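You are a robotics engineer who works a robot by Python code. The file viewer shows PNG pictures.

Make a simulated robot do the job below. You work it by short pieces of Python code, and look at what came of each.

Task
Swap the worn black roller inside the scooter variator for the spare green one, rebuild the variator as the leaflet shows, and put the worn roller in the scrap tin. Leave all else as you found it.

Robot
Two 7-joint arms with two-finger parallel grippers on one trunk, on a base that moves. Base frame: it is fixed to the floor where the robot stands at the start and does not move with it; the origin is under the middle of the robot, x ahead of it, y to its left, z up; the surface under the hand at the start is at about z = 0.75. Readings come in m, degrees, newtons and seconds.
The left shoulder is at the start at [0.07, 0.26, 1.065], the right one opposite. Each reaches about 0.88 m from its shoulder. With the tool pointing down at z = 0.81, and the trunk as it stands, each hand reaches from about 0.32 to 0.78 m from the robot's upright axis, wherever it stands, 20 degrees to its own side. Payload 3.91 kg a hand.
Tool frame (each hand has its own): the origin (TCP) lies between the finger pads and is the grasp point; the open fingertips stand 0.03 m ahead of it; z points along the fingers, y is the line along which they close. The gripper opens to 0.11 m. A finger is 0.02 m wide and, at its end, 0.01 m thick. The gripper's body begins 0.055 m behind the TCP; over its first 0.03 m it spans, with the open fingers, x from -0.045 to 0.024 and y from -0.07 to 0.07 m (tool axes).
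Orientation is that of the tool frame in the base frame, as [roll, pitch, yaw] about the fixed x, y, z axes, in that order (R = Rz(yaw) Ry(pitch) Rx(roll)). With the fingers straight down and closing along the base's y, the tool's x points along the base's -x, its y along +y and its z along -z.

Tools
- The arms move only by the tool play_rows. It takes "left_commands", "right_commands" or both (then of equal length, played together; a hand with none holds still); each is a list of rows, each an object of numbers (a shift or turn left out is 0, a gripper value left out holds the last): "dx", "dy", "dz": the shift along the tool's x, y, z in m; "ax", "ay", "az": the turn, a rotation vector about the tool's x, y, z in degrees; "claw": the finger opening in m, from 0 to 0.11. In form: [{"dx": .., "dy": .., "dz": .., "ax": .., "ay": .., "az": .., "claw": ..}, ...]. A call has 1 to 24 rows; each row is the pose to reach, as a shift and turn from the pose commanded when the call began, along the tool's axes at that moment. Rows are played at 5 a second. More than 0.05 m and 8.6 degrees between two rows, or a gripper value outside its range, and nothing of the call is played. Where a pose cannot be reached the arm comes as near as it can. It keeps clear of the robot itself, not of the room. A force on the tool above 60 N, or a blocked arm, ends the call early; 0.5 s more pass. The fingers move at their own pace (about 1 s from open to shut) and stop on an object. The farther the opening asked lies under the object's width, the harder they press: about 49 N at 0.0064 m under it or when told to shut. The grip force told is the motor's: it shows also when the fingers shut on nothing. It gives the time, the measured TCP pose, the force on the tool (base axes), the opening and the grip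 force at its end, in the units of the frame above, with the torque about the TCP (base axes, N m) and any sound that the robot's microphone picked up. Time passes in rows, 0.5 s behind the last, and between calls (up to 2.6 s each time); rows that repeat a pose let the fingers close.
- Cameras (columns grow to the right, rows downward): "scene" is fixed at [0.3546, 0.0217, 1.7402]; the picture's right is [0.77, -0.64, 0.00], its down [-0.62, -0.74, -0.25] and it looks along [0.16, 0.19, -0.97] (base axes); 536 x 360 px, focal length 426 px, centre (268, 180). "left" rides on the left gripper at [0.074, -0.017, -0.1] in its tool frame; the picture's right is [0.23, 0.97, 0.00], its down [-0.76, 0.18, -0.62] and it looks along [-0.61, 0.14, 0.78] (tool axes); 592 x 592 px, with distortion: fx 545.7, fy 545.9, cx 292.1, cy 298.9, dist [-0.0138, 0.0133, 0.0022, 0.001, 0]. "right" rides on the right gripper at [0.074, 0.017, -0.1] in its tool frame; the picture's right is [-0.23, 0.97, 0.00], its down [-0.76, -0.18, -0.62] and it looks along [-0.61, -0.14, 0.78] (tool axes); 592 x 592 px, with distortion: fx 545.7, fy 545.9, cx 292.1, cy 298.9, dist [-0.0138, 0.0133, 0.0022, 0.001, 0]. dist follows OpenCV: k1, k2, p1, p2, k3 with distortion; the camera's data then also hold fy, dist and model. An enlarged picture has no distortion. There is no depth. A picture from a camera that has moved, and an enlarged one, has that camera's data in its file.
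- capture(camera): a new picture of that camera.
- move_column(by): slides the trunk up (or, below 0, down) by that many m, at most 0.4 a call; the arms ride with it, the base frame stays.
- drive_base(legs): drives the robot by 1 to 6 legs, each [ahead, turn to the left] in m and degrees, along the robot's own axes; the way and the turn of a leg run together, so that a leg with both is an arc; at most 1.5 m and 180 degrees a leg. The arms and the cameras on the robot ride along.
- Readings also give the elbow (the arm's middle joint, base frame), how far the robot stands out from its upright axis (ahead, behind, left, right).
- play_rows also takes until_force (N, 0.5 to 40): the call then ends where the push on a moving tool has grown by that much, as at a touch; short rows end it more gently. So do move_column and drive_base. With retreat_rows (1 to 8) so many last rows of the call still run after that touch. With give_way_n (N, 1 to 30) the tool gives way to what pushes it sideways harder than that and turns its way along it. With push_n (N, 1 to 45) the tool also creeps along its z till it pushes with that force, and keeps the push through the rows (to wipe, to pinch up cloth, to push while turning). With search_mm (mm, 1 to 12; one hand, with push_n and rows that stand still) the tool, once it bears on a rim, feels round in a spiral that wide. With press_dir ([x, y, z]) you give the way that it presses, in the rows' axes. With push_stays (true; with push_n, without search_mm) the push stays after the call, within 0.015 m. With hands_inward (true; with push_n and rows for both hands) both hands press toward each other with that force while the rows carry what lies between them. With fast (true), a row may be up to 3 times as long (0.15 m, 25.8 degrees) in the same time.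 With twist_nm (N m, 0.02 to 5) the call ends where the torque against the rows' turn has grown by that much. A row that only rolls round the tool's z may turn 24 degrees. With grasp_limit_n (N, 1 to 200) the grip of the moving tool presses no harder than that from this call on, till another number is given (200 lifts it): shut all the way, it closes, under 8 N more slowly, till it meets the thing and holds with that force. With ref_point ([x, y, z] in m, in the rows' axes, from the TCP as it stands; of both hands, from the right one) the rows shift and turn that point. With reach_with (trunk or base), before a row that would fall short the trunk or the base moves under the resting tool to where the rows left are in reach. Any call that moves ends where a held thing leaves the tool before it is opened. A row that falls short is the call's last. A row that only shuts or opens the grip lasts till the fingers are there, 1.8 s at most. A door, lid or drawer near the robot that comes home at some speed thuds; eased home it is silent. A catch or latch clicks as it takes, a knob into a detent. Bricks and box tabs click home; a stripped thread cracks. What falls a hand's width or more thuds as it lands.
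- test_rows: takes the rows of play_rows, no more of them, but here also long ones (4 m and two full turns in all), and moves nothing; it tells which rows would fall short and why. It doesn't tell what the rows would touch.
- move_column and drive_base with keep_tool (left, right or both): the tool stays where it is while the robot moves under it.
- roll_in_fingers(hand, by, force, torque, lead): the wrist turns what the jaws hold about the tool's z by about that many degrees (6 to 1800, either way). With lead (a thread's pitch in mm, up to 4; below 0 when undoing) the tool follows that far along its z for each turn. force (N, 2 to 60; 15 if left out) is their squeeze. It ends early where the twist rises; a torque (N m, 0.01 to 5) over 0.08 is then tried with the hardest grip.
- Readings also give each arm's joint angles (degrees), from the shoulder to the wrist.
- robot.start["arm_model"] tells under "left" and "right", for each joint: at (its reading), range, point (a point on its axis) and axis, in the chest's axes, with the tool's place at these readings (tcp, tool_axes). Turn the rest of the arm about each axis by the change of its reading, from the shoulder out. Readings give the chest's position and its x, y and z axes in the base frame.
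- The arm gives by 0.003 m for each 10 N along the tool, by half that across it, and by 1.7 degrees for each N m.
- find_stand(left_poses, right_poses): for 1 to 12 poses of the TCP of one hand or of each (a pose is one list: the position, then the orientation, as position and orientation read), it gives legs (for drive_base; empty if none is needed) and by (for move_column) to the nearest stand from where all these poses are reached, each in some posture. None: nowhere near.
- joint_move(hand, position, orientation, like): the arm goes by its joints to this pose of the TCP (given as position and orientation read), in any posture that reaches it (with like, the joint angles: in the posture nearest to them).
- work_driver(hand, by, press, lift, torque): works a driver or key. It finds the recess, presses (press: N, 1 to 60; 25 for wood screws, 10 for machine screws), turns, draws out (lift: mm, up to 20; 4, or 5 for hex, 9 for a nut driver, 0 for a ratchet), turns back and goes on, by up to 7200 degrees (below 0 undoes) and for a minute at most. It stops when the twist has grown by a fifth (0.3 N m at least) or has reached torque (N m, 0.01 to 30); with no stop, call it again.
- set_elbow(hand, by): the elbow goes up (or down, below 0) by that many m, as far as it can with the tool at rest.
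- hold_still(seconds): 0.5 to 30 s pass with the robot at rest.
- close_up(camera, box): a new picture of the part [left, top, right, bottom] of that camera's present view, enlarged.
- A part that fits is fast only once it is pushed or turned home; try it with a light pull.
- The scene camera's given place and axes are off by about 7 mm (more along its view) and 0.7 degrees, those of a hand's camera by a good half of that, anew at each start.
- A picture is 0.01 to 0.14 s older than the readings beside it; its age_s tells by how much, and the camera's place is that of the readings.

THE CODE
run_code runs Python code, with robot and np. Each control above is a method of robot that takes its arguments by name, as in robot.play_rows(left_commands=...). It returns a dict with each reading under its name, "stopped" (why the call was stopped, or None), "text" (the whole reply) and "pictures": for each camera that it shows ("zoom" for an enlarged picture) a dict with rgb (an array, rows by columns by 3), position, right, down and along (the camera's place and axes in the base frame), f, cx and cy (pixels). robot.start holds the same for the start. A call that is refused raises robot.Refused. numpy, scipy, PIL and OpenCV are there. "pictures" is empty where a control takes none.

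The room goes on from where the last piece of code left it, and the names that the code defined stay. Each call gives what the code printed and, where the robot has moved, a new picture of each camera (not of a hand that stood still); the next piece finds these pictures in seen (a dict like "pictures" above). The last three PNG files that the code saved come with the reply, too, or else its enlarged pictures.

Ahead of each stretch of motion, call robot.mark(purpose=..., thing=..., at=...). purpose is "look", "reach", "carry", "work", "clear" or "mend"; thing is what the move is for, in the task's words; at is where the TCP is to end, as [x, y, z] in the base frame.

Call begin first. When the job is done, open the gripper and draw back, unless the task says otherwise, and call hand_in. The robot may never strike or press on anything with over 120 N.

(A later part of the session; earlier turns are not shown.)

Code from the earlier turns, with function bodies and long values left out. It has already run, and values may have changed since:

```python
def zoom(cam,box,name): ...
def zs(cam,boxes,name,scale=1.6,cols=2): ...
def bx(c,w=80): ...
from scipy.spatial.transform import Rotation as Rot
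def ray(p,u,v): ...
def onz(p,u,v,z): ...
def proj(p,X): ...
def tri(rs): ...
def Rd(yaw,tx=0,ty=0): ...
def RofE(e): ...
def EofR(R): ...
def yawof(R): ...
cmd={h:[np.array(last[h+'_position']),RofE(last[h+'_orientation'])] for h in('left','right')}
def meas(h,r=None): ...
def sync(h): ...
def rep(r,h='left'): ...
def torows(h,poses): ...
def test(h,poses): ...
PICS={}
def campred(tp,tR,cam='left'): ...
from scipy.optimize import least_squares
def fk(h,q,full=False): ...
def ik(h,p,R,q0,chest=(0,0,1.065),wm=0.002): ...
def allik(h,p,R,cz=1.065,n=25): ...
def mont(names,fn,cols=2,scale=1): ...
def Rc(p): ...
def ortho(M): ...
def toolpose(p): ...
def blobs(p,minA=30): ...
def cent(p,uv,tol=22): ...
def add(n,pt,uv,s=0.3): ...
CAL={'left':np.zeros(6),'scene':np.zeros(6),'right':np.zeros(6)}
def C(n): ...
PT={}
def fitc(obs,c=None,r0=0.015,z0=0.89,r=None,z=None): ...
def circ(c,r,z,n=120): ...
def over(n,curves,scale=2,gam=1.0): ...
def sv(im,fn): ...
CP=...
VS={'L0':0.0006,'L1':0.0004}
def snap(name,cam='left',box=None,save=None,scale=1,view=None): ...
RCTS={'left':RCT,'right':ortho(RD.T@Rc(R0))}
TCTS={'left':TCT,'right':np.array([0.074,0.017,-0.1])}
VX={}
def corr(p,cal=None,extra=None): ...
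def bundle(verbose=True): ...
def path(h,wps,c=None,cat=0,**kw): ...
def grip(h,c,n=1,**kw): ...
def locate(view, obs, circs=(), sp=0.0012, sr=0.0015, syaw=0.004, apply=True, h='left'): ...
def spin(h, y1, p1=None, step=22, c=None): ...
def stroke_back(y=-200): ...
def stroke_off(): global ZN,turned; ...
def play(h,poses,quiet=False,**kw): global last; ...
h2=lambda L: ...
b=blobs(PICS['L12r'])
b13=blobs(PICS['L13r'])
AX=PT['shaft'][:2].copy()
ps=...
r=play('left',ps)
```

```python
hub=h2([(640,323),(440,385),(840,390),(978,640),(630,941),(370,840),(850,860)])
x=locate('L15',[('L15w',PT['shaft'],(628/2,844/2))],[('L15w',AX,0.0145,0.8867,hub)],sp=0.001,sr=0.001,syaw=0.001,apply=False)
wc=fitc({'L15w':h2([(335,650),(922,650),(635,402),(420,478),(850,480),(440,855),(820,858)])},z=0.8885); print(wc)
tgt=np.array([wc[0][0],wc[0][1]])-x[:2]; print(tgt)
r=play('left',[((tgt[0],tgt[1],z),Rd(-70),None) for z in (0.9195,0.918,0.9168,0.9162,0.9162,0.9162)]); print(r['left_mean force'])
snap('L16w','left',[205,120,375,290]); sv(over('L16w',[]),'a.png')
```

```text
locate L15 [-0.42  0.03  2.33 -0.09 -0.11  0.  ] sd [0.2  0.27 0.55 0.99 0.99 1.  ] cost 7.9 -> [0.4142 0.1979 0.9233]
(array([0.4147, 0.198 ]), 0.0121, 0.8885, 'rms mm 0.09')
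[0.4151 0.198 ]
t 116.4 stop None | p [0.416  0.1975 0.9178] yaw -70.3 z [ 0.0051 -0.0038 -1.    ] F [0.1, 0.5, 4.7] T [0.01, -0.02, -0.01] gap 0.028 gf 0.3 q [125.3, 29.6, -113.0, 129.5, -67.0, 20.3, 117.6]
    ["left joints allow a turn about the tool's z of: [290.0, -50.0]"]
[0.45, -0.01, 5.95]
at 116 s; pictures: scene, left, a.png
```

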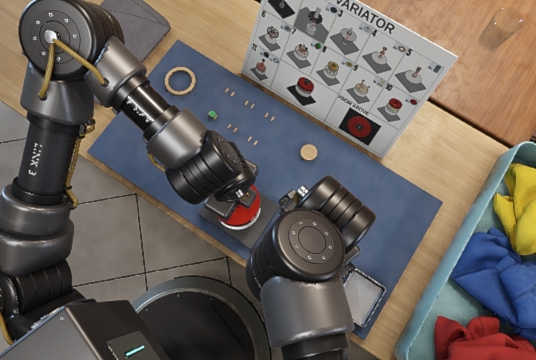

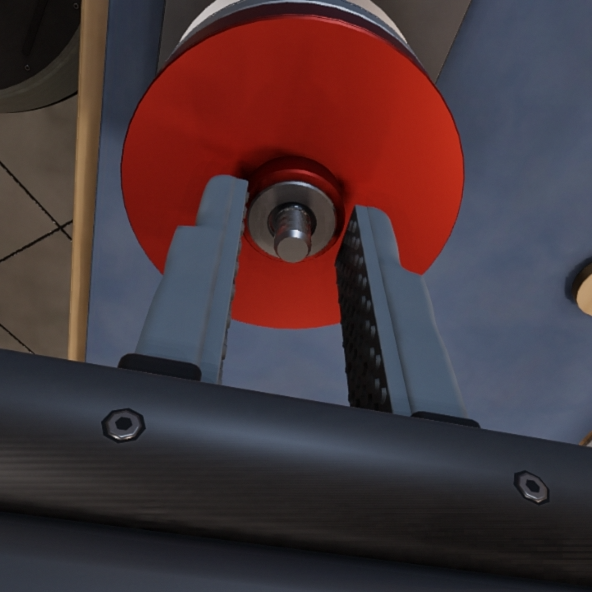

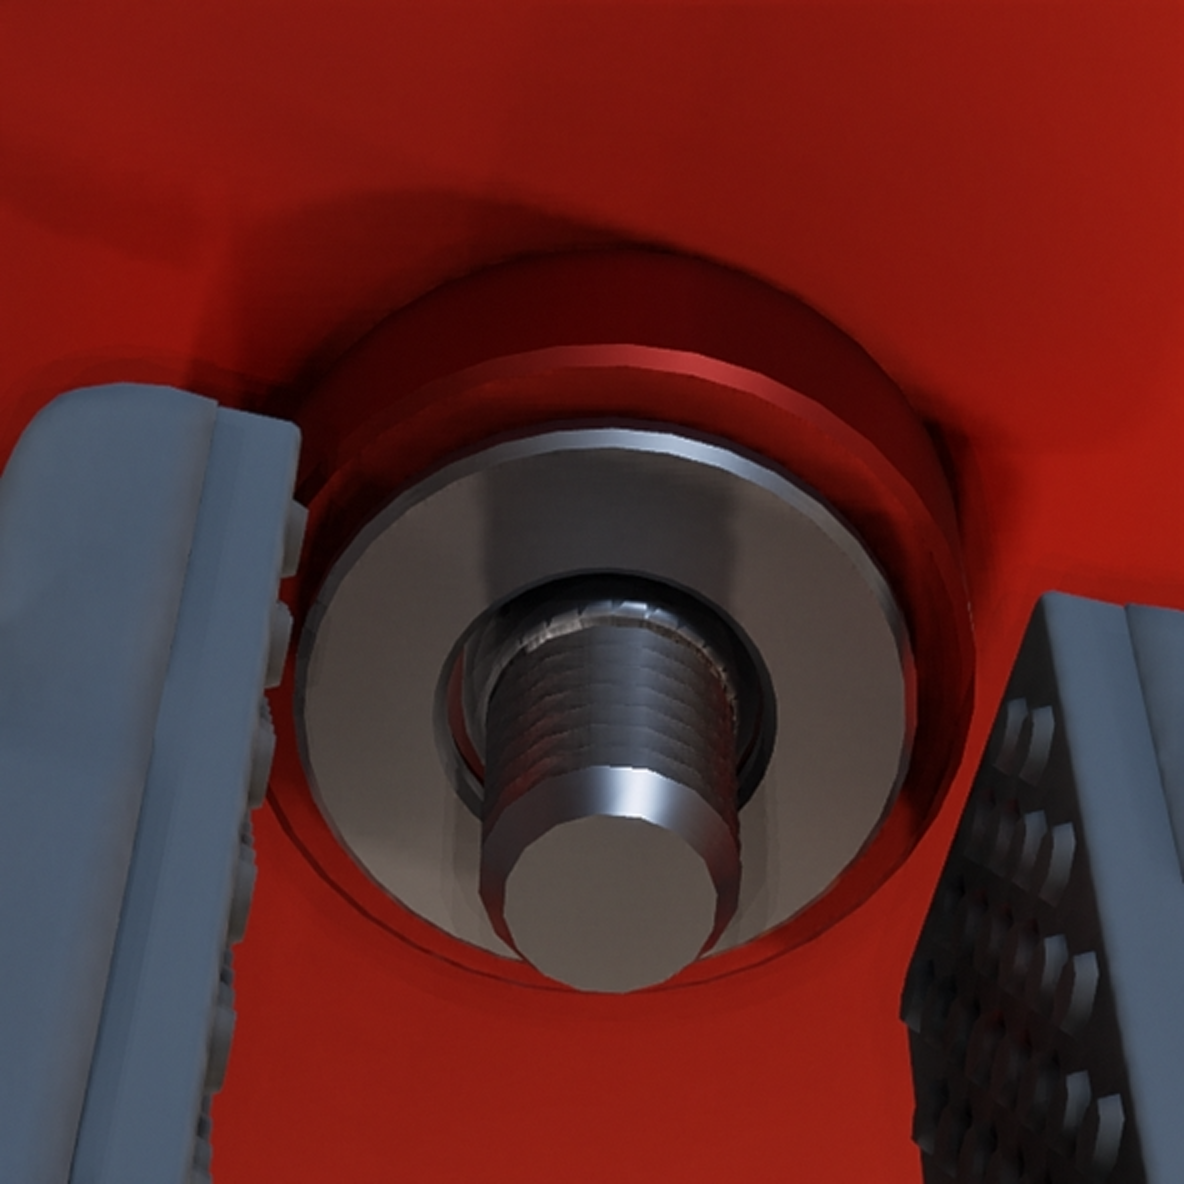

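```python
from scipy.ndimage import map_coordinates,gaussian_filter
def edgepts(n,c,r,z,feat,span=6,sign=None,n_=90,thr=0.0,amin=None):
    p=C(n); F=gaussian_filter(feat(p['rgb'].astype(float)),0.7)
    a=np.linspace(0,2*np.pi,n_,endpoint=False)
    P=proj(p,np.c_[c[0]+r*np.cos(a),c[1]+r*np.sin(a),np.full(n_,z)]); Q=proj(p,np.c_[c[0]+r*np.cos(a+.01),c[1]+r*np.sin(a+.01),np.full(n_,z)]); cc=P.mean(0)
    out=[]
    for u,q in zip(P,Q):
        if not(span<u[0]<F.shape[1]-span and span<u[1]<F.shape[0]-span): continue
        t=(q-u)/np.linalg.norm(q-u); nn=np.array([t[1],-t[0]]); nn*=np.sign(nn@(u-cc))
        s=np.arange(-span,span+.01,0.1); v=map_coordinates(F,[u[1]+s*nn[1],u[0]+s*nn[0]],order=3,prefilter=False); g=np.gradient(v,s)
        g=np.abs(g) if sign is None else g*sign; i=np.argmax(g)
        if g[i]>thr and 3<i<len(s)-4: out.append(u+s[i]*nn)
    return np.array(out)
red=lambda im:(im[...,0]-im[...,2])/(im.sum(2)+30)
def rfit(n,pts,r=None,z=None,c=None,r0=0.05,z0=0.877,tol=0.0003):
    pts=np.array(pts)
    for it in range(5):
        cc,rr,zz,s=fitc({n:pts.tolist()},r=r,z=z,c=c,r0=r0,z0=z0); q=C(n)
        e=np.array([np.linalg.norm(onz(q,u,v,zz)[:2]-cc)-rr for u,v in pts]); k=np.abs(e)<max(tol,2*e.std())
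        if k.all(): break
        pts=pts[k]
    return cc,rr,zz,s,len(pts)
snap('L16'); PICS['L3']['view']='L3'; VX.pop('L15')
for n in('L2','L3','L4','L5','L15','L16'):
    pts=edgepts(n,AX,0.0502,0.8765,red,sign=-1,thr=0.08)
    print(n,CP[n][0],rfit(n,pts,r=0.0503))
```

```text
L2 [0.416 0.199 0.962] (array([0.4145, 0.1976]), 0.0503, 0.8743, 'rms mm 0.07', 64)
L3 [0.4145 0.1979 0.9215] (array([0.4144, 0.1977]), 0.0503, 0.8751, 'rms mm 0.09', 63)
L4 [0.4145 0.1979 0.9216] (array([0.4146, 0.1976]), 0.0503, 0.8751, 'rms mm 0.04', 62)
L5 [0.4145 0.1979 0.9219] (array([0.4148, 0.1978]), 0.0503, 0.8754, 'rms mm 0.08', 62)
L15 [0.4146 0.1979 0.921 ] (array([0.4146, 0.1983]), 0.0503, 0.874, 'rms mm 0.07', 62)
L16 [0.4151 0.198  0.9162] (array([0.4145, 0.1978]), 0.0503, 0.873, 'rms mm 0.06', 49)
at 116 s; pictures: none, as the robot has not moved
```

```python
pw=np.array([0.4148,0.1979,0.9177])
r=play('left',[(pw,Rd(-70),None),(pw,Rd(-70),0.0215),(pw,Rd(-70),0.0215),(pw,Rd(-70),0.0215)]); print(r['left_mean force'])
snap('L17w','left',[205,120,375,290])
if r['left_grip_force']>4:
    robot.mark(purpose='carry',thing='washer',at=[0.4212,0.3577,0.8015])
    r=play('left',[(pw+[0,0,d],Rd(-70),None) for d in (0.002,0.005,0.007)])
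snap('L18w','left',[205,120,375,290]); mont(['L17w','L18w'],'a.png',scale=1.3)
```

```text
t 117.5 stop None | p [0.4155 0.1977 0.9179] yaw -70.2 z [ 0.  0. -1.] F [-1.0, -0.5, 0.0] T [0.0, -0.02, 0.0] gap 0.024 gf 18.5 q [125.3, 29.5, -112.9, 129.5, -67.2, 20.6, 117.7]
    ["left joints allow a turn about the tool's z of: [290.0, -50.0]"]
[-0.12, 0.03, 0.74]
t 118.6 stop None | p [0.4154 0.1963 0.9245] yaw -70.2 z [ 0.0016  0.0006 -1.    ] F [-0.2, -0.5, -0.2] T [0.02, 0.01, -0.02] gap 0.024 gf 19.0 q [126.1, 29.6, -112.5, 129.2, -67.5, 21.7, 117.6]
    ["left joints allow a turn about the tool's z of: [290.0, -50.0]"]
at 119 s; pictures: scene, left, a.png
```

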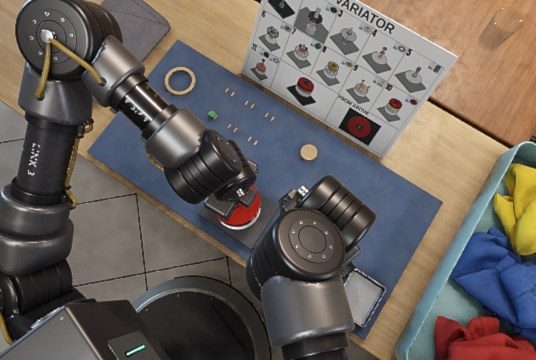

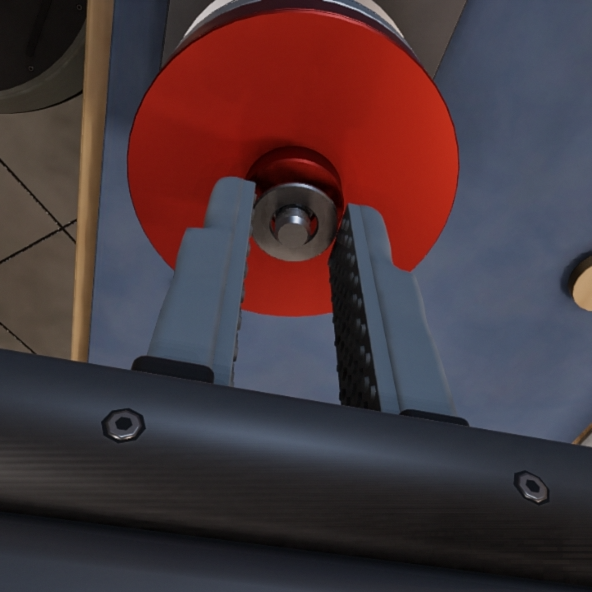

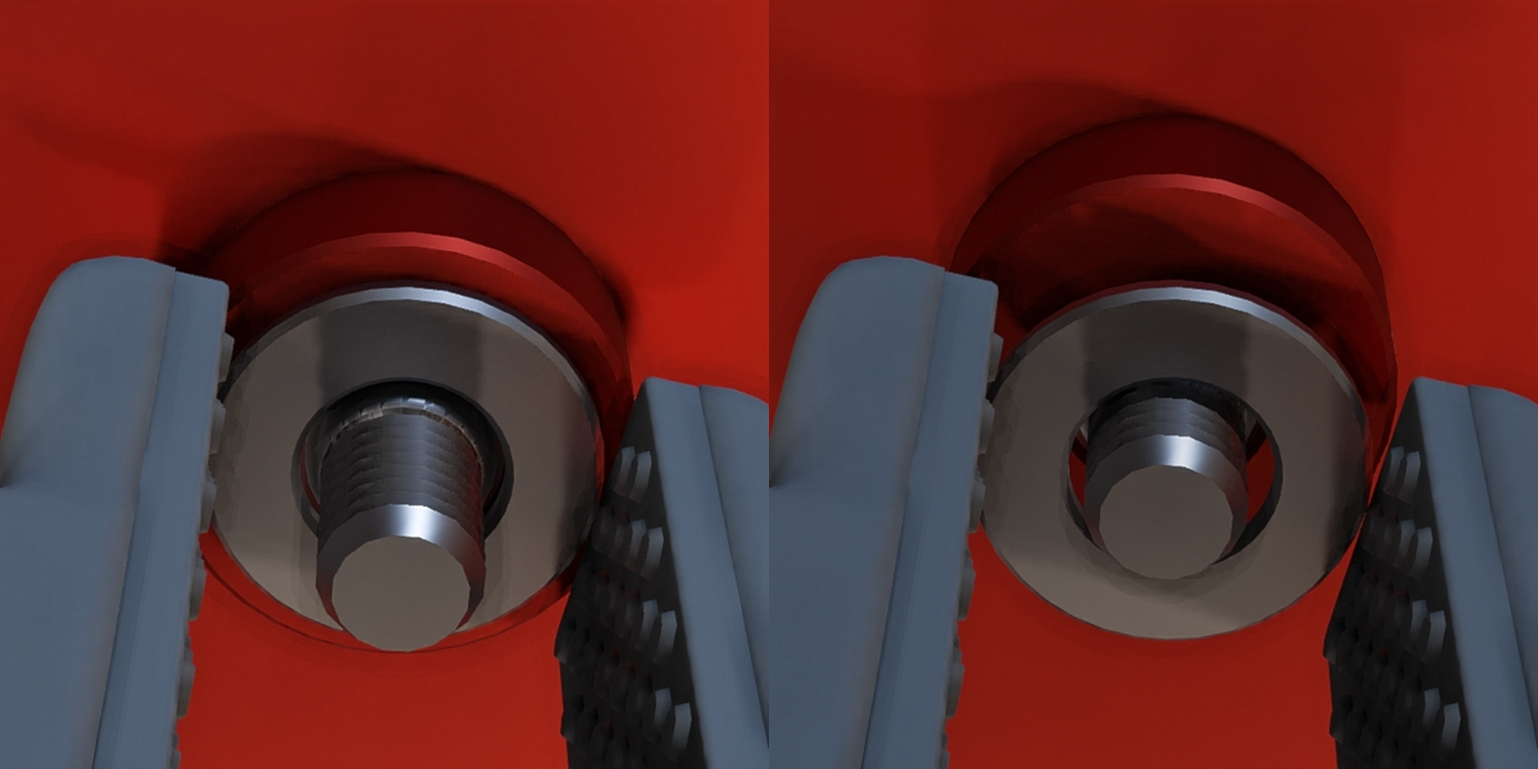

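```python
PG=np.array([0.4212,0.3577])
ps=path('left',[((0.4148,0.1979,0.955),Rd(-70)),((0.418,0.28,0.95),Rd(-70)),((PG[0],PG[1],0.89),Rd(-70)),((PG[0],PG[1],0.812),Rd(-70))],blend=0.022,v=0.03)
print(np.array([p[0] for p in ps]))
r=play('left',ps)
snap('L19'); snap('L19w','left',[205,120,375,290])
sv(over('L19w',[circ(PG,0.0053,0.7736,40),circ(PG,0.0084,0.7704,60)]),'a.png')
```

```text
[[0.4148 0.1979 0.932 ]
 [0.415  0.2028 0.9485]
 [0.4159 0.2253 0.9533]
 [0.417  0.2541 0.9516]
 [0.4181 0.2813 0.946 ]
 [0.419  0.305  0.9307]
 [0.42   0.3279 0.913 ]
 [0.4208 0.3491 0.8946]
 [0.4212 0.3577 0.8699]
 [0.4212 0.3577 0.841 ]
 [0.4212 0.3577 0.8192]
 [0.4212 0.3577 0.812 ]]
t 121.6 stop None | p [0.4217 0.3566 0.8105] yaw -70.2 z [-0.0006  0.0016 -1.    ] F [0.7, 0.3, -0.1] T [-0.02, 0.02, 0.02] gap 0.0227 gf 12.3 q [116.5, 52.0, -126.8, 125.2, -68.4, 4.5, 88.7]
    ["left joints allow a turn about the tool's z of: [260.0, -80.0]"]
at 122 s; pictures: scene, left, a.png
```

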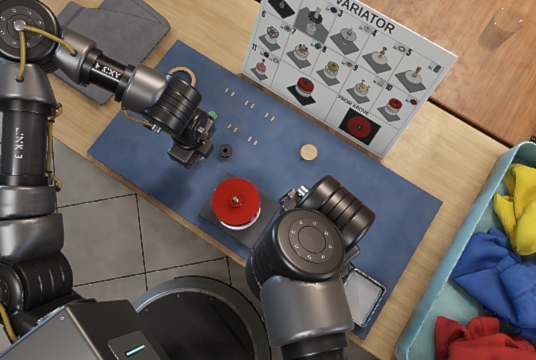

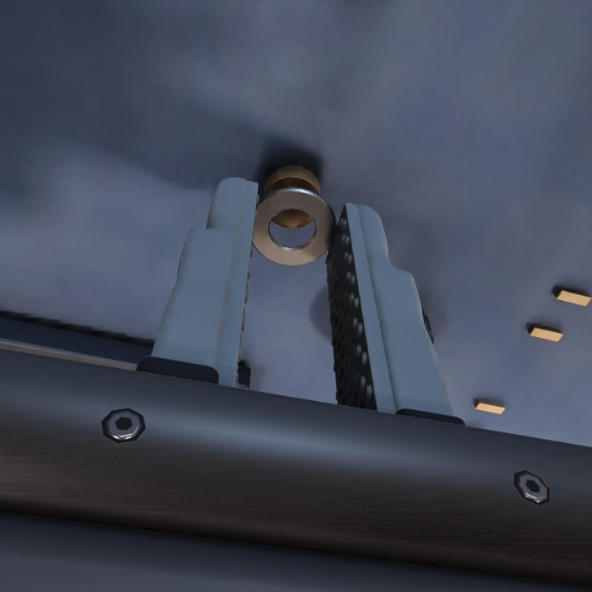

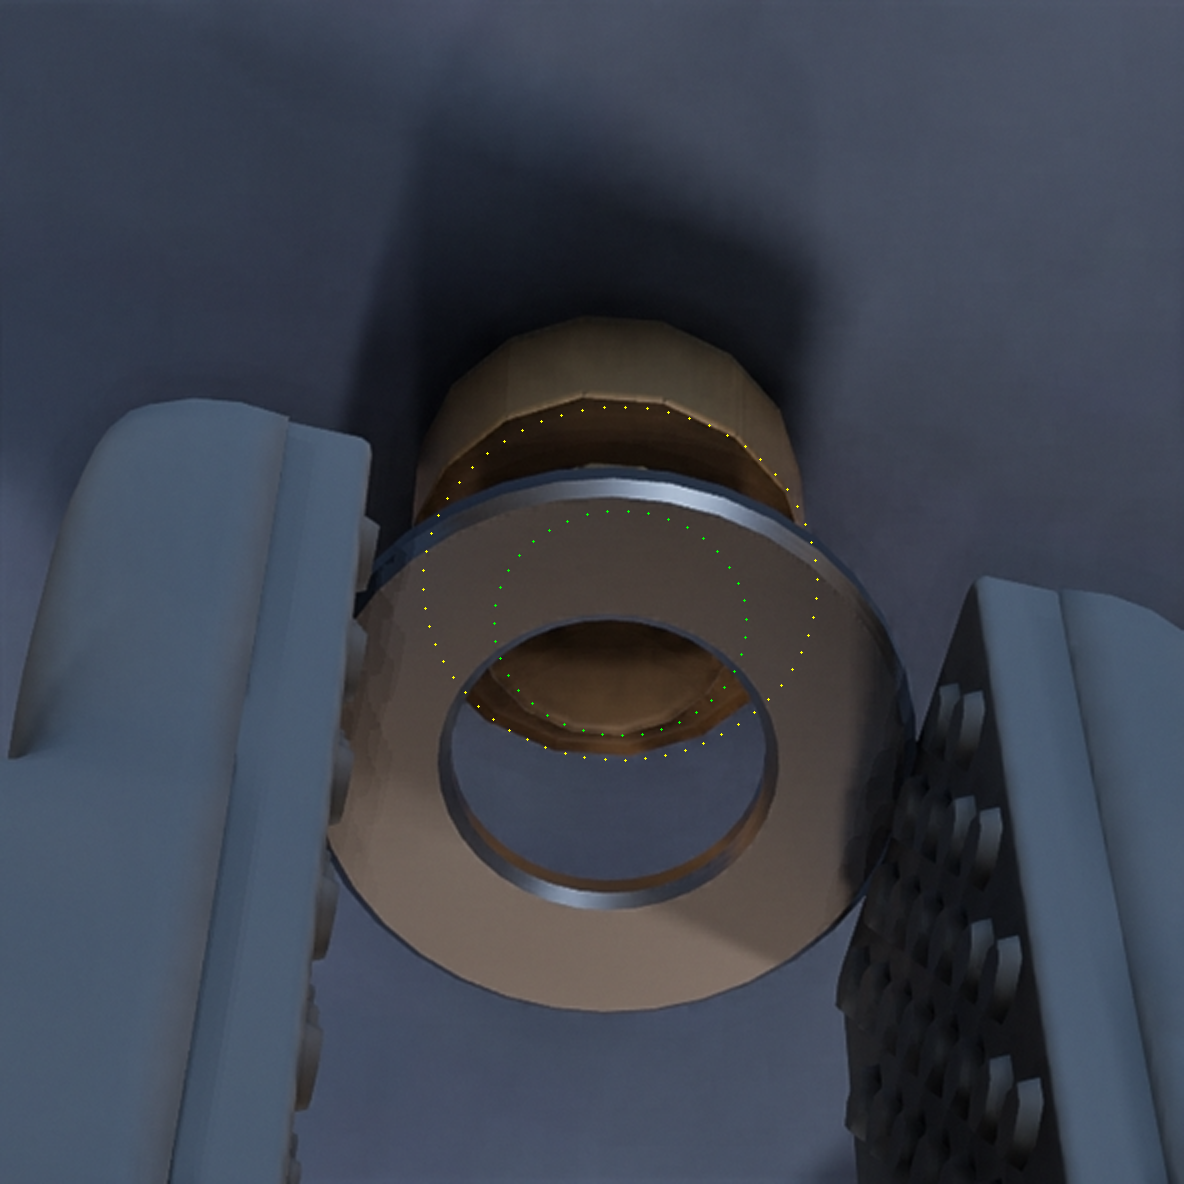

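```python
def toolcam(n):
    p=PICS[n]; c=CAL[p['cam']]; R=RCTS[p['cam']]; q=dict(p); q['position']=TCTS[p['cam']]+R@c[:3]; q['right'],q['down'],q['along']=(R@Rot.from_rotvec(c[3:]).as_matrix()).T; return q
def fit3(n,rings,z0=0.03,zs=0.002,ts=0.2):
    # rings: (r,dz,pts) in tool frame; returns centre, tilt
    q=toolcam(n)
    def f(x):
        nn=Rot.from_rotvec([x[3],x[4],0]).as_matrix()[:,2]; res=[]
        for r_,dz,pts in rings:
            c=x[:3]+nn*dz
            for u,v in pts:
                o,d=ray(q,u,v); P=o+d*((c-o)@nn)/(d@nn); res.append((np.linalg.norm(P-c)-r_)/0.00008)
        return np.r_[res,(x[2]-z0)/zs,x[3:]/ts]
    s=least_squares(f,[0,0,z0,0,0],x_scale=0.001); sd=np.sqrt(np.diag(np.linalg.inv(s.jac.T@s.jac)))
    print(n,'centre mm',(s.x[:3]*1000).round(2),'tilt deg',np.degrees(s.x[3:]).round(1),'sd',(sd[:3]*1000).round(2),np.degrees(sd[3:]).round(1),'cost %.1f'%s.cost); return s.x
k=lambda L:[((u-769)/1.3,v/1.3) for u,v in L]
fit3('L18w',[(0.0121,0,k([(1170,300),(1040,345),(1300,345),(1358,465),(1170,637),(1050,598),(1290,590)])),(0.0069,0,k([(1060,465),(1282,465),(1170,377)]))])
wx=fit3('L19w',[(0.0121,0,h2([(612,497),(420,550),(800,556),(898,740),(608,1010),(400,935),(810,940)])),(0.0069,0,h2([(439,760),(779,760),(610,614),(608,909)]))])
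pg=fitc({'L19w':h2([(585,397),(667,400),(733,436),(507,419),(445,472),(782,497),(548,746),(630,755),(706,737),(475,709)])},z=0.7704,r0=0.008); print(pg)
snap('L19r','left',[492,265,592,365]); bb=blobs(PICS['L19r']); print(bb)
x=locate('L19',[('L19r',PT['N3'],bb[0][0]),('L19r',PT['N4'],bb[1][0])],[('L19w',PG,0.0084,0.7704,h2([(585,397),(667,400),(733,436),(507,419),(445,472),(782,497),(548,746),(630,755),(706,737),(475,709)]))],apply=False)
```

```text
L18w centre mm [-2.13  0.35 33.34] tilt deg [ 2.1 -0.8] sd [0.34 0.1  0.62] [0.7 0.7] cost 18.5
L19w centre mm [-2.83  0.16 31.66] tilt deg [-0.4 -0.4] sd [0.34 0.1  0.6 ] [0.6 0.7] cost 6.3
(array([0.4206, 0.3577]), 0.0085, 0.7704, 'rms mm 0.11')
[([486.2, 199.0], 9265), ([323.0, 413.0], 8108)]
locate L19 [ 0.92 -0.51 -1.14  0.04  0.12  0.06] sd [0.16 0.15 0.3  1.48 1.43 1.35] cost 3.0 -> [0.4221 0.3572 0.8109]
at 122 s; pictures: 143_zoom.png
```

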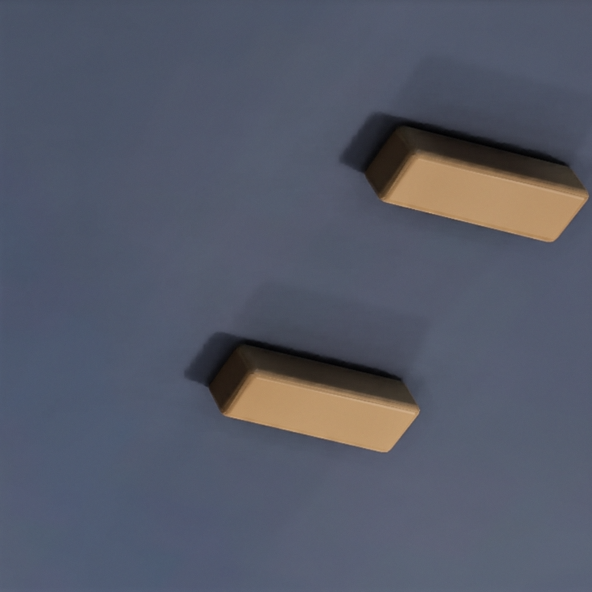

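```python
wx=fit3('L19w',[(0.01195,0,h2([(612,497),(420,550),(800,556),(898,740),(608,1010),(400,935),(810,940)])),(0.0068,0,h2([(439,760),(779,760),(610,614),(608,909)]))],z0=0.0298,zs=0.0001)
off=(Rd(-70)@[wx[0],wx[1],0])[:2]
t=PG-off-x[:2]*0.8; print(off,t)
r=play('left',[((t[0],t[1],z),Rd(-70),None) for z in (0.811,0.8085,0.8065,0.805,0.805,0.805)]); print(r['left_mean force'])
snap('L20w','left',[205,120,375,290]); sv(over('L20w',[]),'a.png')
```

```text
L19w centre mm [-1.76 -0.1  29.81] tilt deg [-0.4 -0.3] sd [0.06 0.04 0.1 ] [0.6 0.4] cost 6.4
[ 0.0005 -0.0017] [0.42   0.3598]
t 122.8 stop None | p [0.4211 0.3586 0.8047] yaw -70.2 z [ 0.0016  0.0006 -1.    ] F [-0.5, 0.5, -0.4] T [-0.01, 0.02, 0.0] gap 0.0227 gf 11.6 q [115.6, 52.4, -127.0, 125.2, -68.1, 3.4, 88.2]
    ["left joints allow a turn about the tool's z of: [260.0, -80.0]"]
[0.33, 0.16, 0.09]
at 123 s; pictures: scene, left, a.png
```

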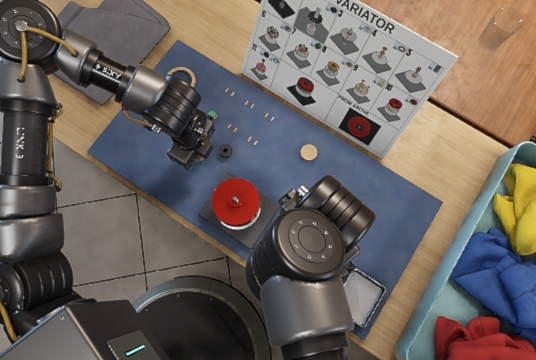

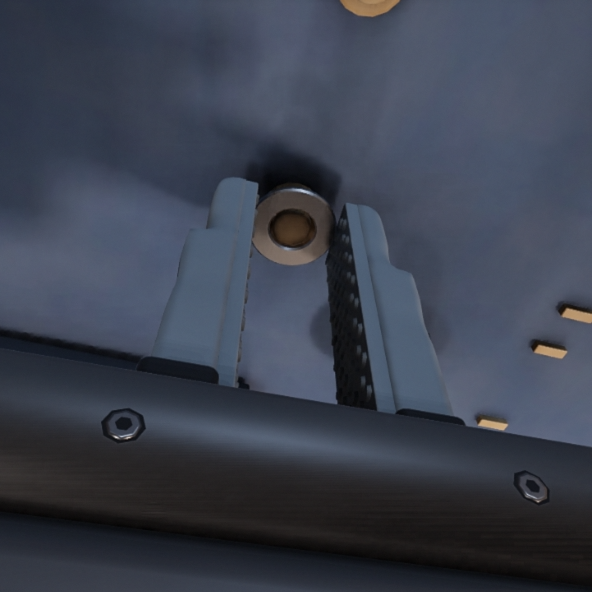

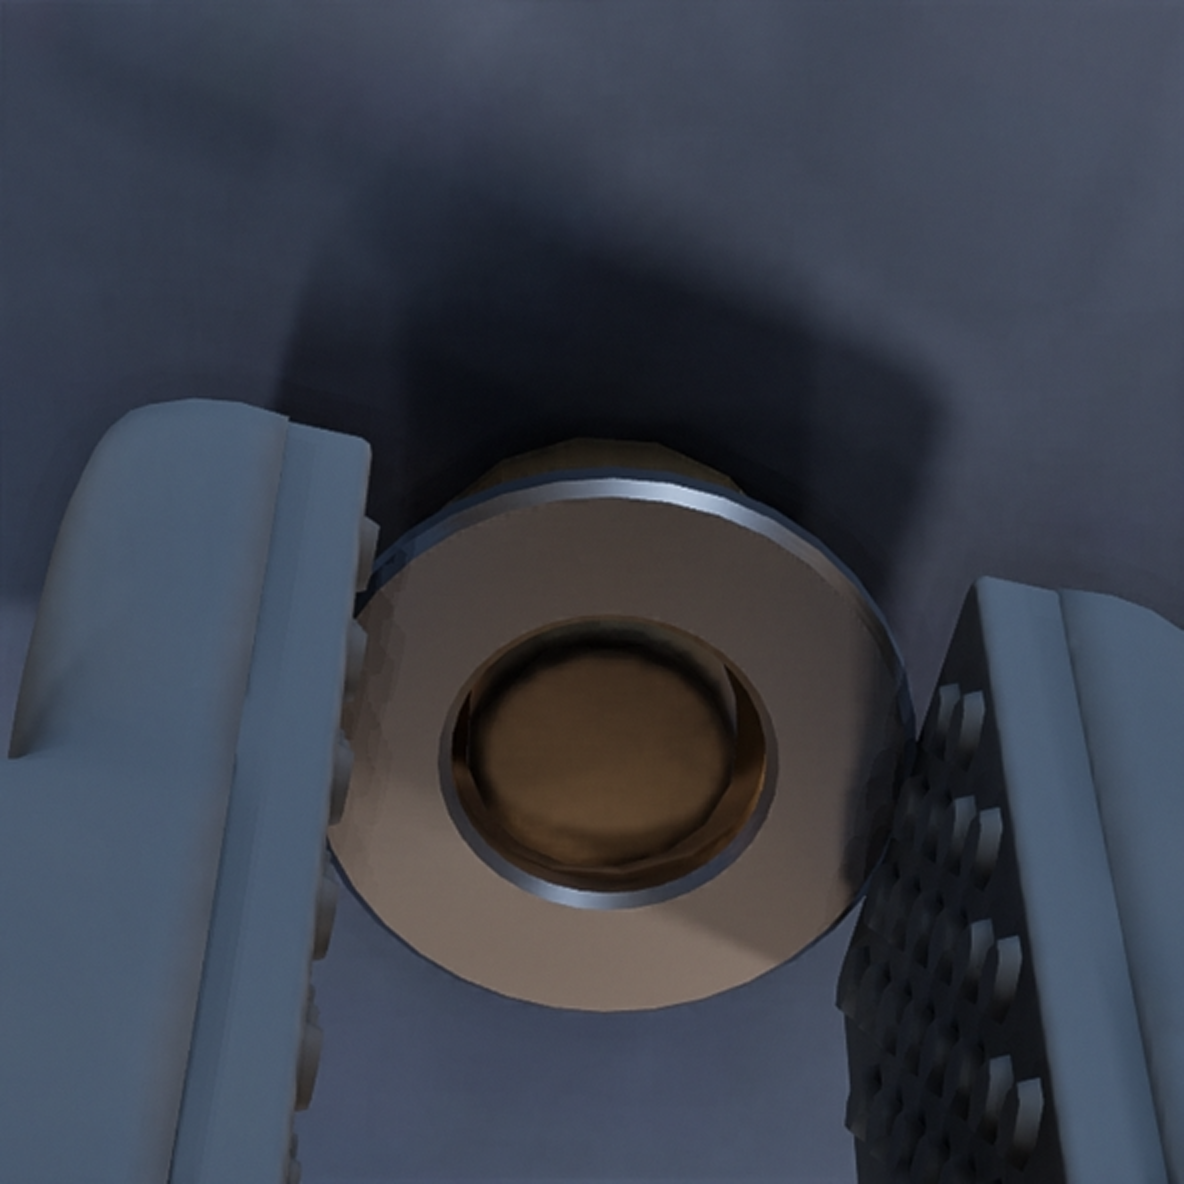

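```python
r=play('left',[((t[0],t[1],z),Rd(-70),None) for z in (0.8035,0.8022,0.8022,0.8022)]); print(r['left_mean force'])
assert r['left_mean force'][2]<4
robot.mark(purpose='clear',thing='washer',at=[t[0],t[1],0.84])
r=play('left',[((t[0],t[1],0.8022),Rd(-70),0.040)],quiet=True)
snap('L21'); snap('L21w','left',[205,120,375,290],save='a.png')
robot.mark(purpose='reach',thing='red cover',at=[AX[0],AX[1],0.9105])
ps=path('left',[((t[0],t[1],0.89),Rd(-70)),((0.418,0.285,0.955),Rd(-70)),((AX[0],AX[1],0.955),Rd(-70)),((AX[0],AX[1],0.9105),Rd(-70))],blend=0.022)
r=play('left',ps)
snap('L22'); snap('L22w','left',[205,140,375,310])
print(rfit('L22',edgepts('L22',AX,0.0502,0.8755,red,sign=-1,thr=0.08),r=0.0503))
sv(over('L22w',[circ(AX,0.0145,0.8867),circ(AX,0.004,0.9019,30)]),'b.png')
```

```text
t 123.7 stop None | p [0.4226 0.3601 0.8014] yaw -70.2 z [ 0.  0. -1.] F [-0.4, 1.1, 0.4] T [-0.02, -0.01, -0.02] gap 0.0227 gf 11.7 q [115.2, 52.3, -127.0, 124.9, -67.9, 3.1, 88.0]
    ["left joints allow a turn about the tool's z of: [260.0, -80.0]"]
[0.42, 0.23, 0.06]
t 127.1 stop None | p [0.4152 0.1967 0.9108] yaw -70.2 z [ 0.  0. -1.] F [0.0, 0.5, -0.3] T [0.03, 0.01, -0.02] gap 0.0394 gf 0.2 q [125.7, 28.8, -115.1, 129.5, -65.1, 19.7, 117.9]
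    ["left joints allow a turn about the tool's z of: [290.0, -50.0]"]
(array([0.414 , 0.1985]), 0.0503, 0.8742, 'rms mm 0.06', 63)
at 127 s; pictures: scene, left, a.png, b.png
```

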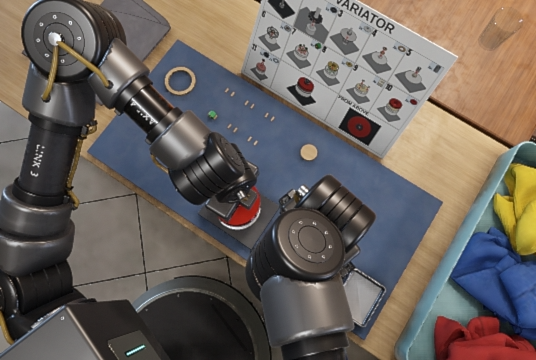

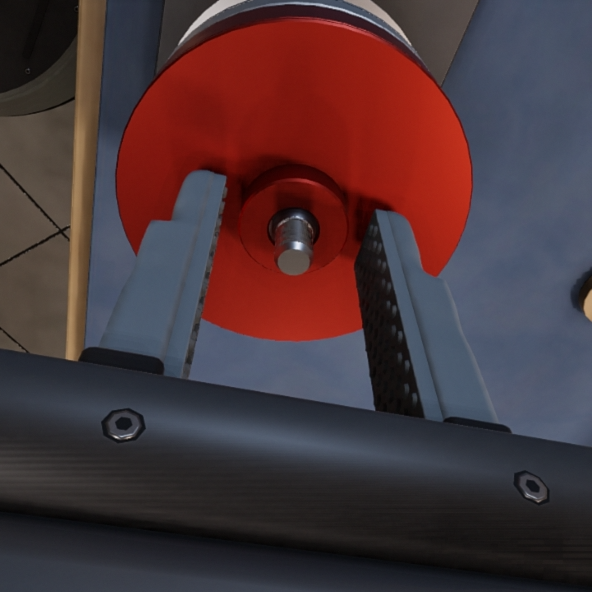

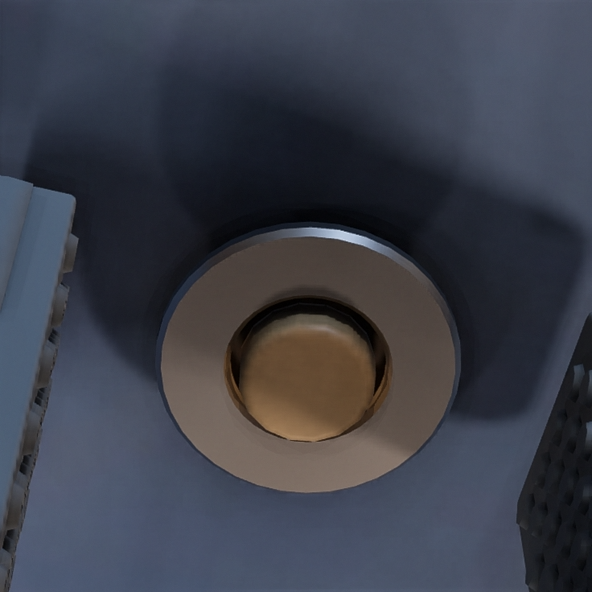

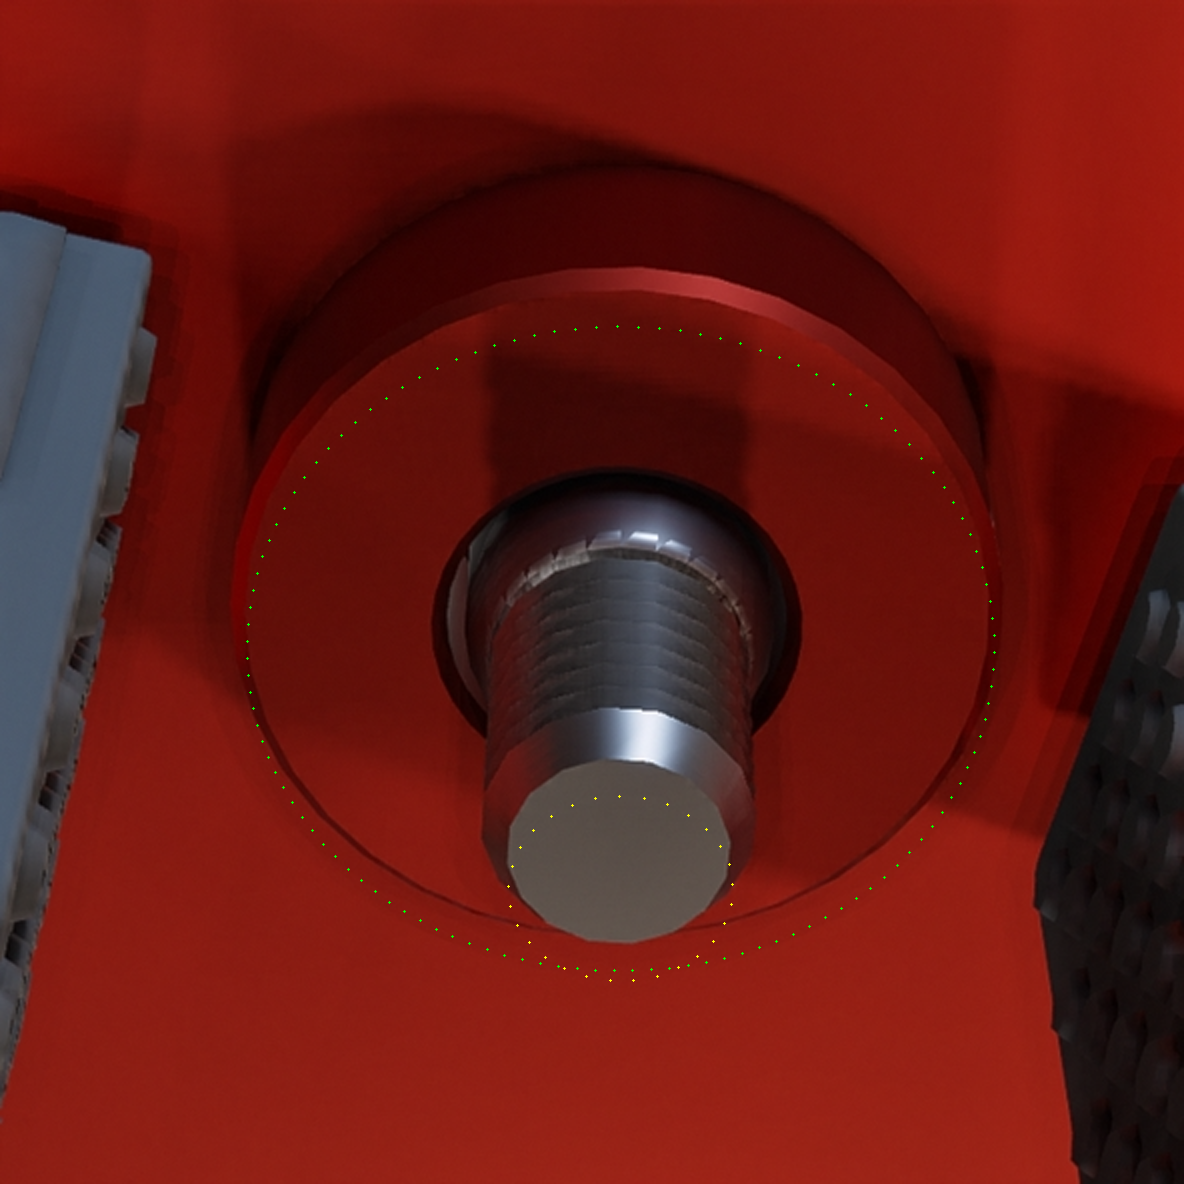

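```python
pc=np.array([0.4142,0.1985,0.9098])
r=play('left',[(pc,Rd(-70),None),(pc,Rd(-70),0.024),(pc,Rd(-70),0.024),(pc,Rd(-70),0.024)]); print(r['left_mean force'])
snap('L23'); snap('L23w','left',[205,140,375,310])
print(rfit('L23',edgepts('L23',AX,0.0502,0.8755,red,sign=-1,thr=0.08),r=0.0503))
COV=np.array([0.375,0.505])
robot.mark(purpose='carry',thing='red cover',at=[COV[0],COV[1],0.815])
r=play('left',[(pc+[0,0,d],Rd(-70),None) for d in (0.001,0.003,0.005,0.006,0.006,0.006)]); print(r['left_mean force'])
snap('L24'); snap('L24w','left',[205,140,375,310]); mont(['L23w','L24w'],'a.png')
```

```text
t 128.4 stop None | p [0.4161 0.1976 0.911 ] yaw -70.2 z [-0.0016 -0.0006 -1.    ] F [-0.8, -1.0, 0.1] T [-0.01, -0.02, 0.02] gap 0.029 gf 37.9 q [125.8, 29.0, -115.1, 129.6, -65.1, 19.7, 117.9]
    ["left joints allow a turn about the tool's z of: [290.0, -50.0]"]
[-0.54, -0.11, 0.49]
(array([0.4144, 0.1983]), 0.0503, 0.8735, 'rms mm 0.06', 63)
t 129.7 stop None | p [0.4152 0.1975 0.9168] yaw -70.2 z [ 0.  0. -1.] F [0.0, 0.4, -0.5] T [0.04, -0.01, -0.05] gap 0.029 gf 38.0 q [126.3, 29.1, -114.8, 129.5, -65.4, 20.5, 117.7]
    ["left joints allow a turn about the tool's z of: [290.0, -50.0]"]
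[0.07, -0.31, -0.92]
at 130 s; pictures: scene, left, a.png
```

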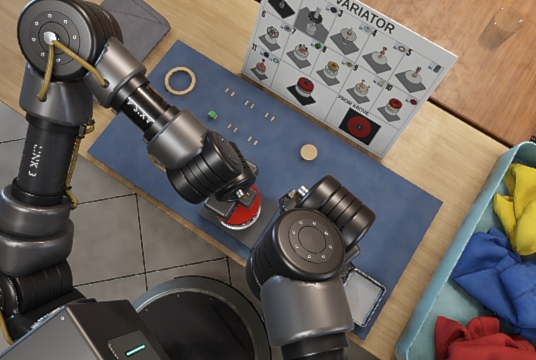

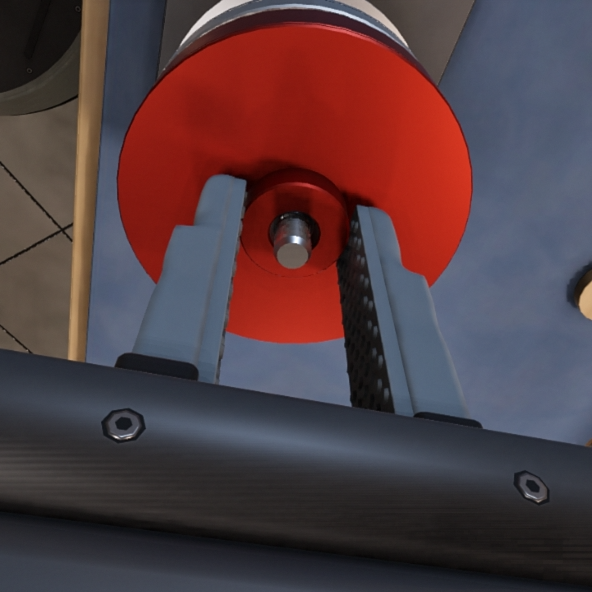

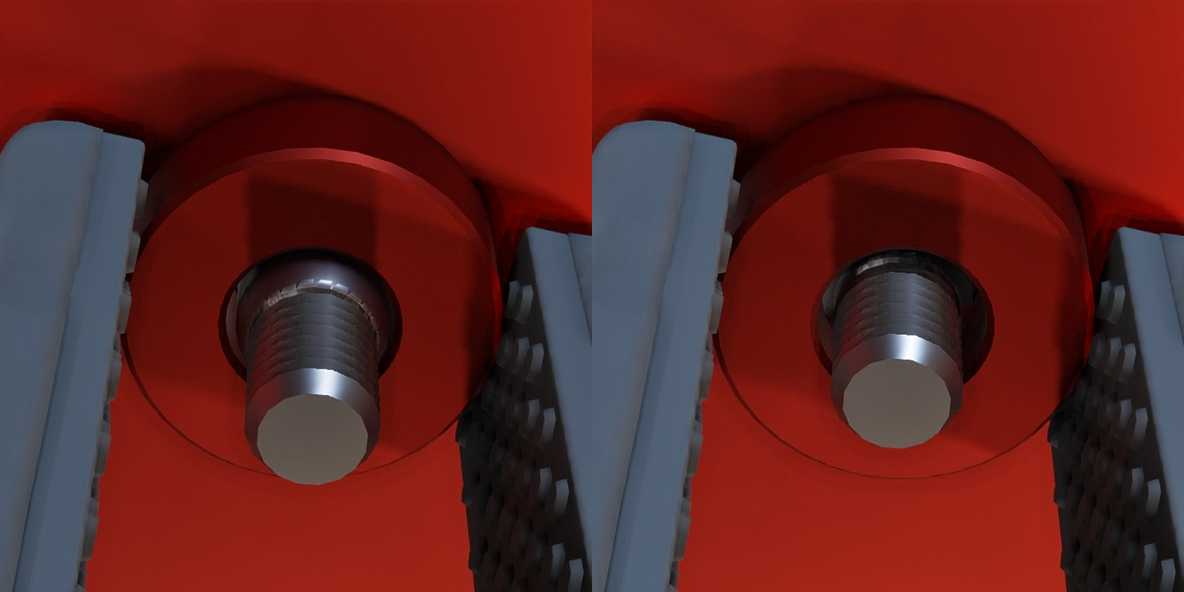

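```python
sk=fitc({'L1v':[(280,168),(380,195),(460,258),(190,174)]},c=AX,r=0.0503,z0=0.86); print('skirt bottom',sk)
print('sheave rim low',fitc({'L1v':[(280,125),(380,152),(460,212)]},c=AX,r=0.05,z0=0.85))
zc=0.9098-(sk[2]-0.7616); print(zc)
ps=[(pc+[0,0,d],Rd(-70),None) for d in (0.010,0.018,0.028,0.040)]
c0=cmd['left'][0].copy(); cmd['left'][0]=pc+[0,0,0.040]
p2=path('left',[(pc+[0,0,0.072],Rd(-70)),((0.40,0.31,0.975),Rd(-70)),((COV[0],COV[1],0.90),Rd(-70)),((COV[0],COV[1],zc+0.008),Rd(-70))],blend=0.02)
cmd['left'][0]=c0; ps+=p2; print(np.array([p[0] for p in ps])); test('left',ps)
r=play('left',ps)
snap('S25','scene'); snap('S25v','scene',bx((236,205),89),save='a.png',scale=2.5)
```

```text
skirt bottom (array([0.4146, 0.1979]), 0.0503, 0.8569, 'rms mm 0.91')
sheave rim low (array([0.4146, 0.1979]), 0.05, 0.8416, 'rms mm 0.74')
0.8145000000000001
[[0.4142 0.1985 0.9198]
 [0.4142 0.1985 0.9278]
 [0.4142 0.1985 0.9378]
 [0.4142 0.1985 0.9498]
 [0.4142 0.1985 0.9582]
 [0.4135 0.2043 0.9772]
 [0.4098 0.2331 0.9797]
 [0.4056 0.266  0.9777]
 [0.4014 0.2989 0.9754]
 [0.3974 0.3305 0.9671]
 [0.3934 0.3613 0.9553]
 [0.3895 0.392  0.9435]
 [0.3855 0.4228 0.9316]
 [0.3816 0.4535 0.9198]
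 [0.3777 0.4843 0.908 ]
 [0.3751 0.504  0.8885]
 [0.375  0.505  0.8558]
 [0.375  0.505  0.8308]
 [0.375  0.505  0.8225]]
every row is in reach
t 134.0 stop None | p [0.3775 0.5052 0.8222] yaw -70.2 z [ 0.  0. -1.] F [-0.3, 0.4, -1.4] T [0.0, -0.06, -0.02] gap 0.029 gf 38.1 q [132.4, 74.3, -138.6, 118.7, -78.6, 5.9, 60.0]
    ["left joints allow a turn about the tool's z of: [230.0, -110.0]"]
at 134 s; pictures: scene, left, a.png
```

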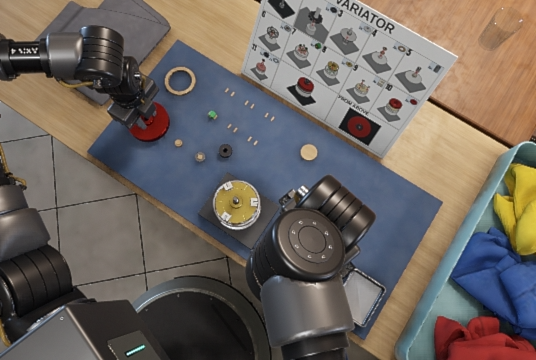

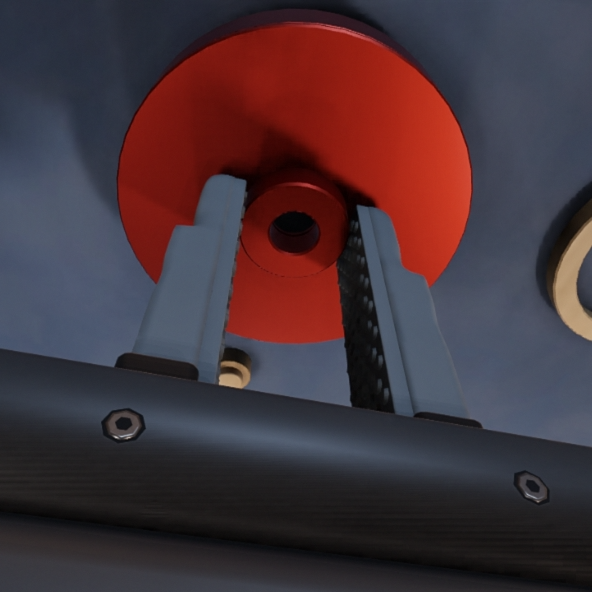

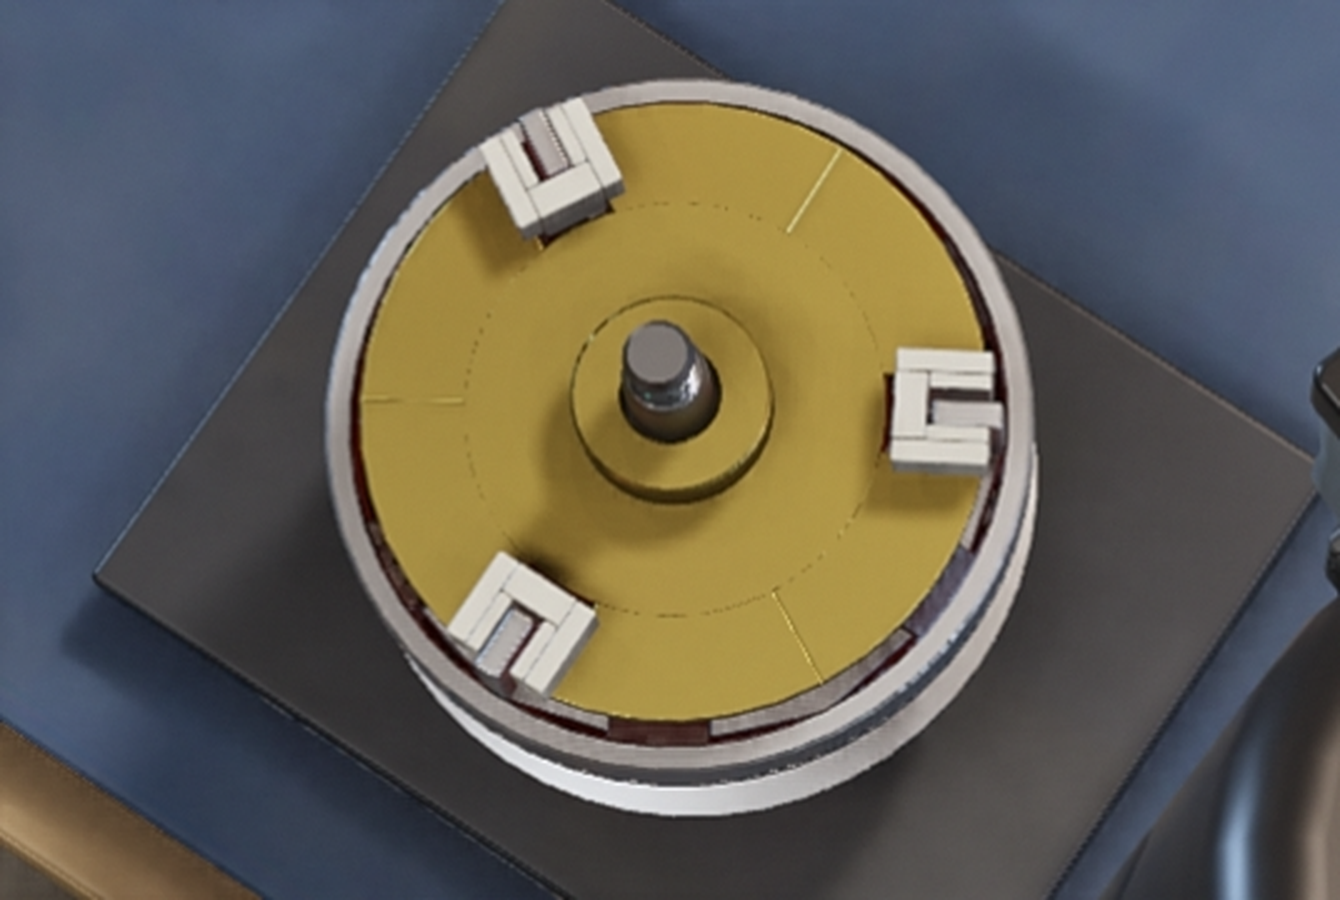

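```python
r=play('left',[((COV[0],COV[1],z),Rd(-70),None) for z in (0.820,0.817,0.815,0.814,0.814,0.814)]); print(r['left_mean force'])
snap('S25z','scene',bx((236,203),60),save='a.png',scale=2.5)
```

```text
t 135.3 stop None | p [0.378  0.5041 0.8149] yaw -70.3 z [ 0.  0. -1.] F [-1.2, -0.3, -0.7] T [0.02, -0.05, -0.04] gap 0.029 gf 38.4 q [131.2, 74.3, -138.8, 118.4, -77.5, 5.0, 59.8]
    ["left joints allow a turn about the tool's z of: [230.0, -110.0]"]
[-0.12, -0.1, 0.01]
at 135 s; pictures: scene, left, a.png
```

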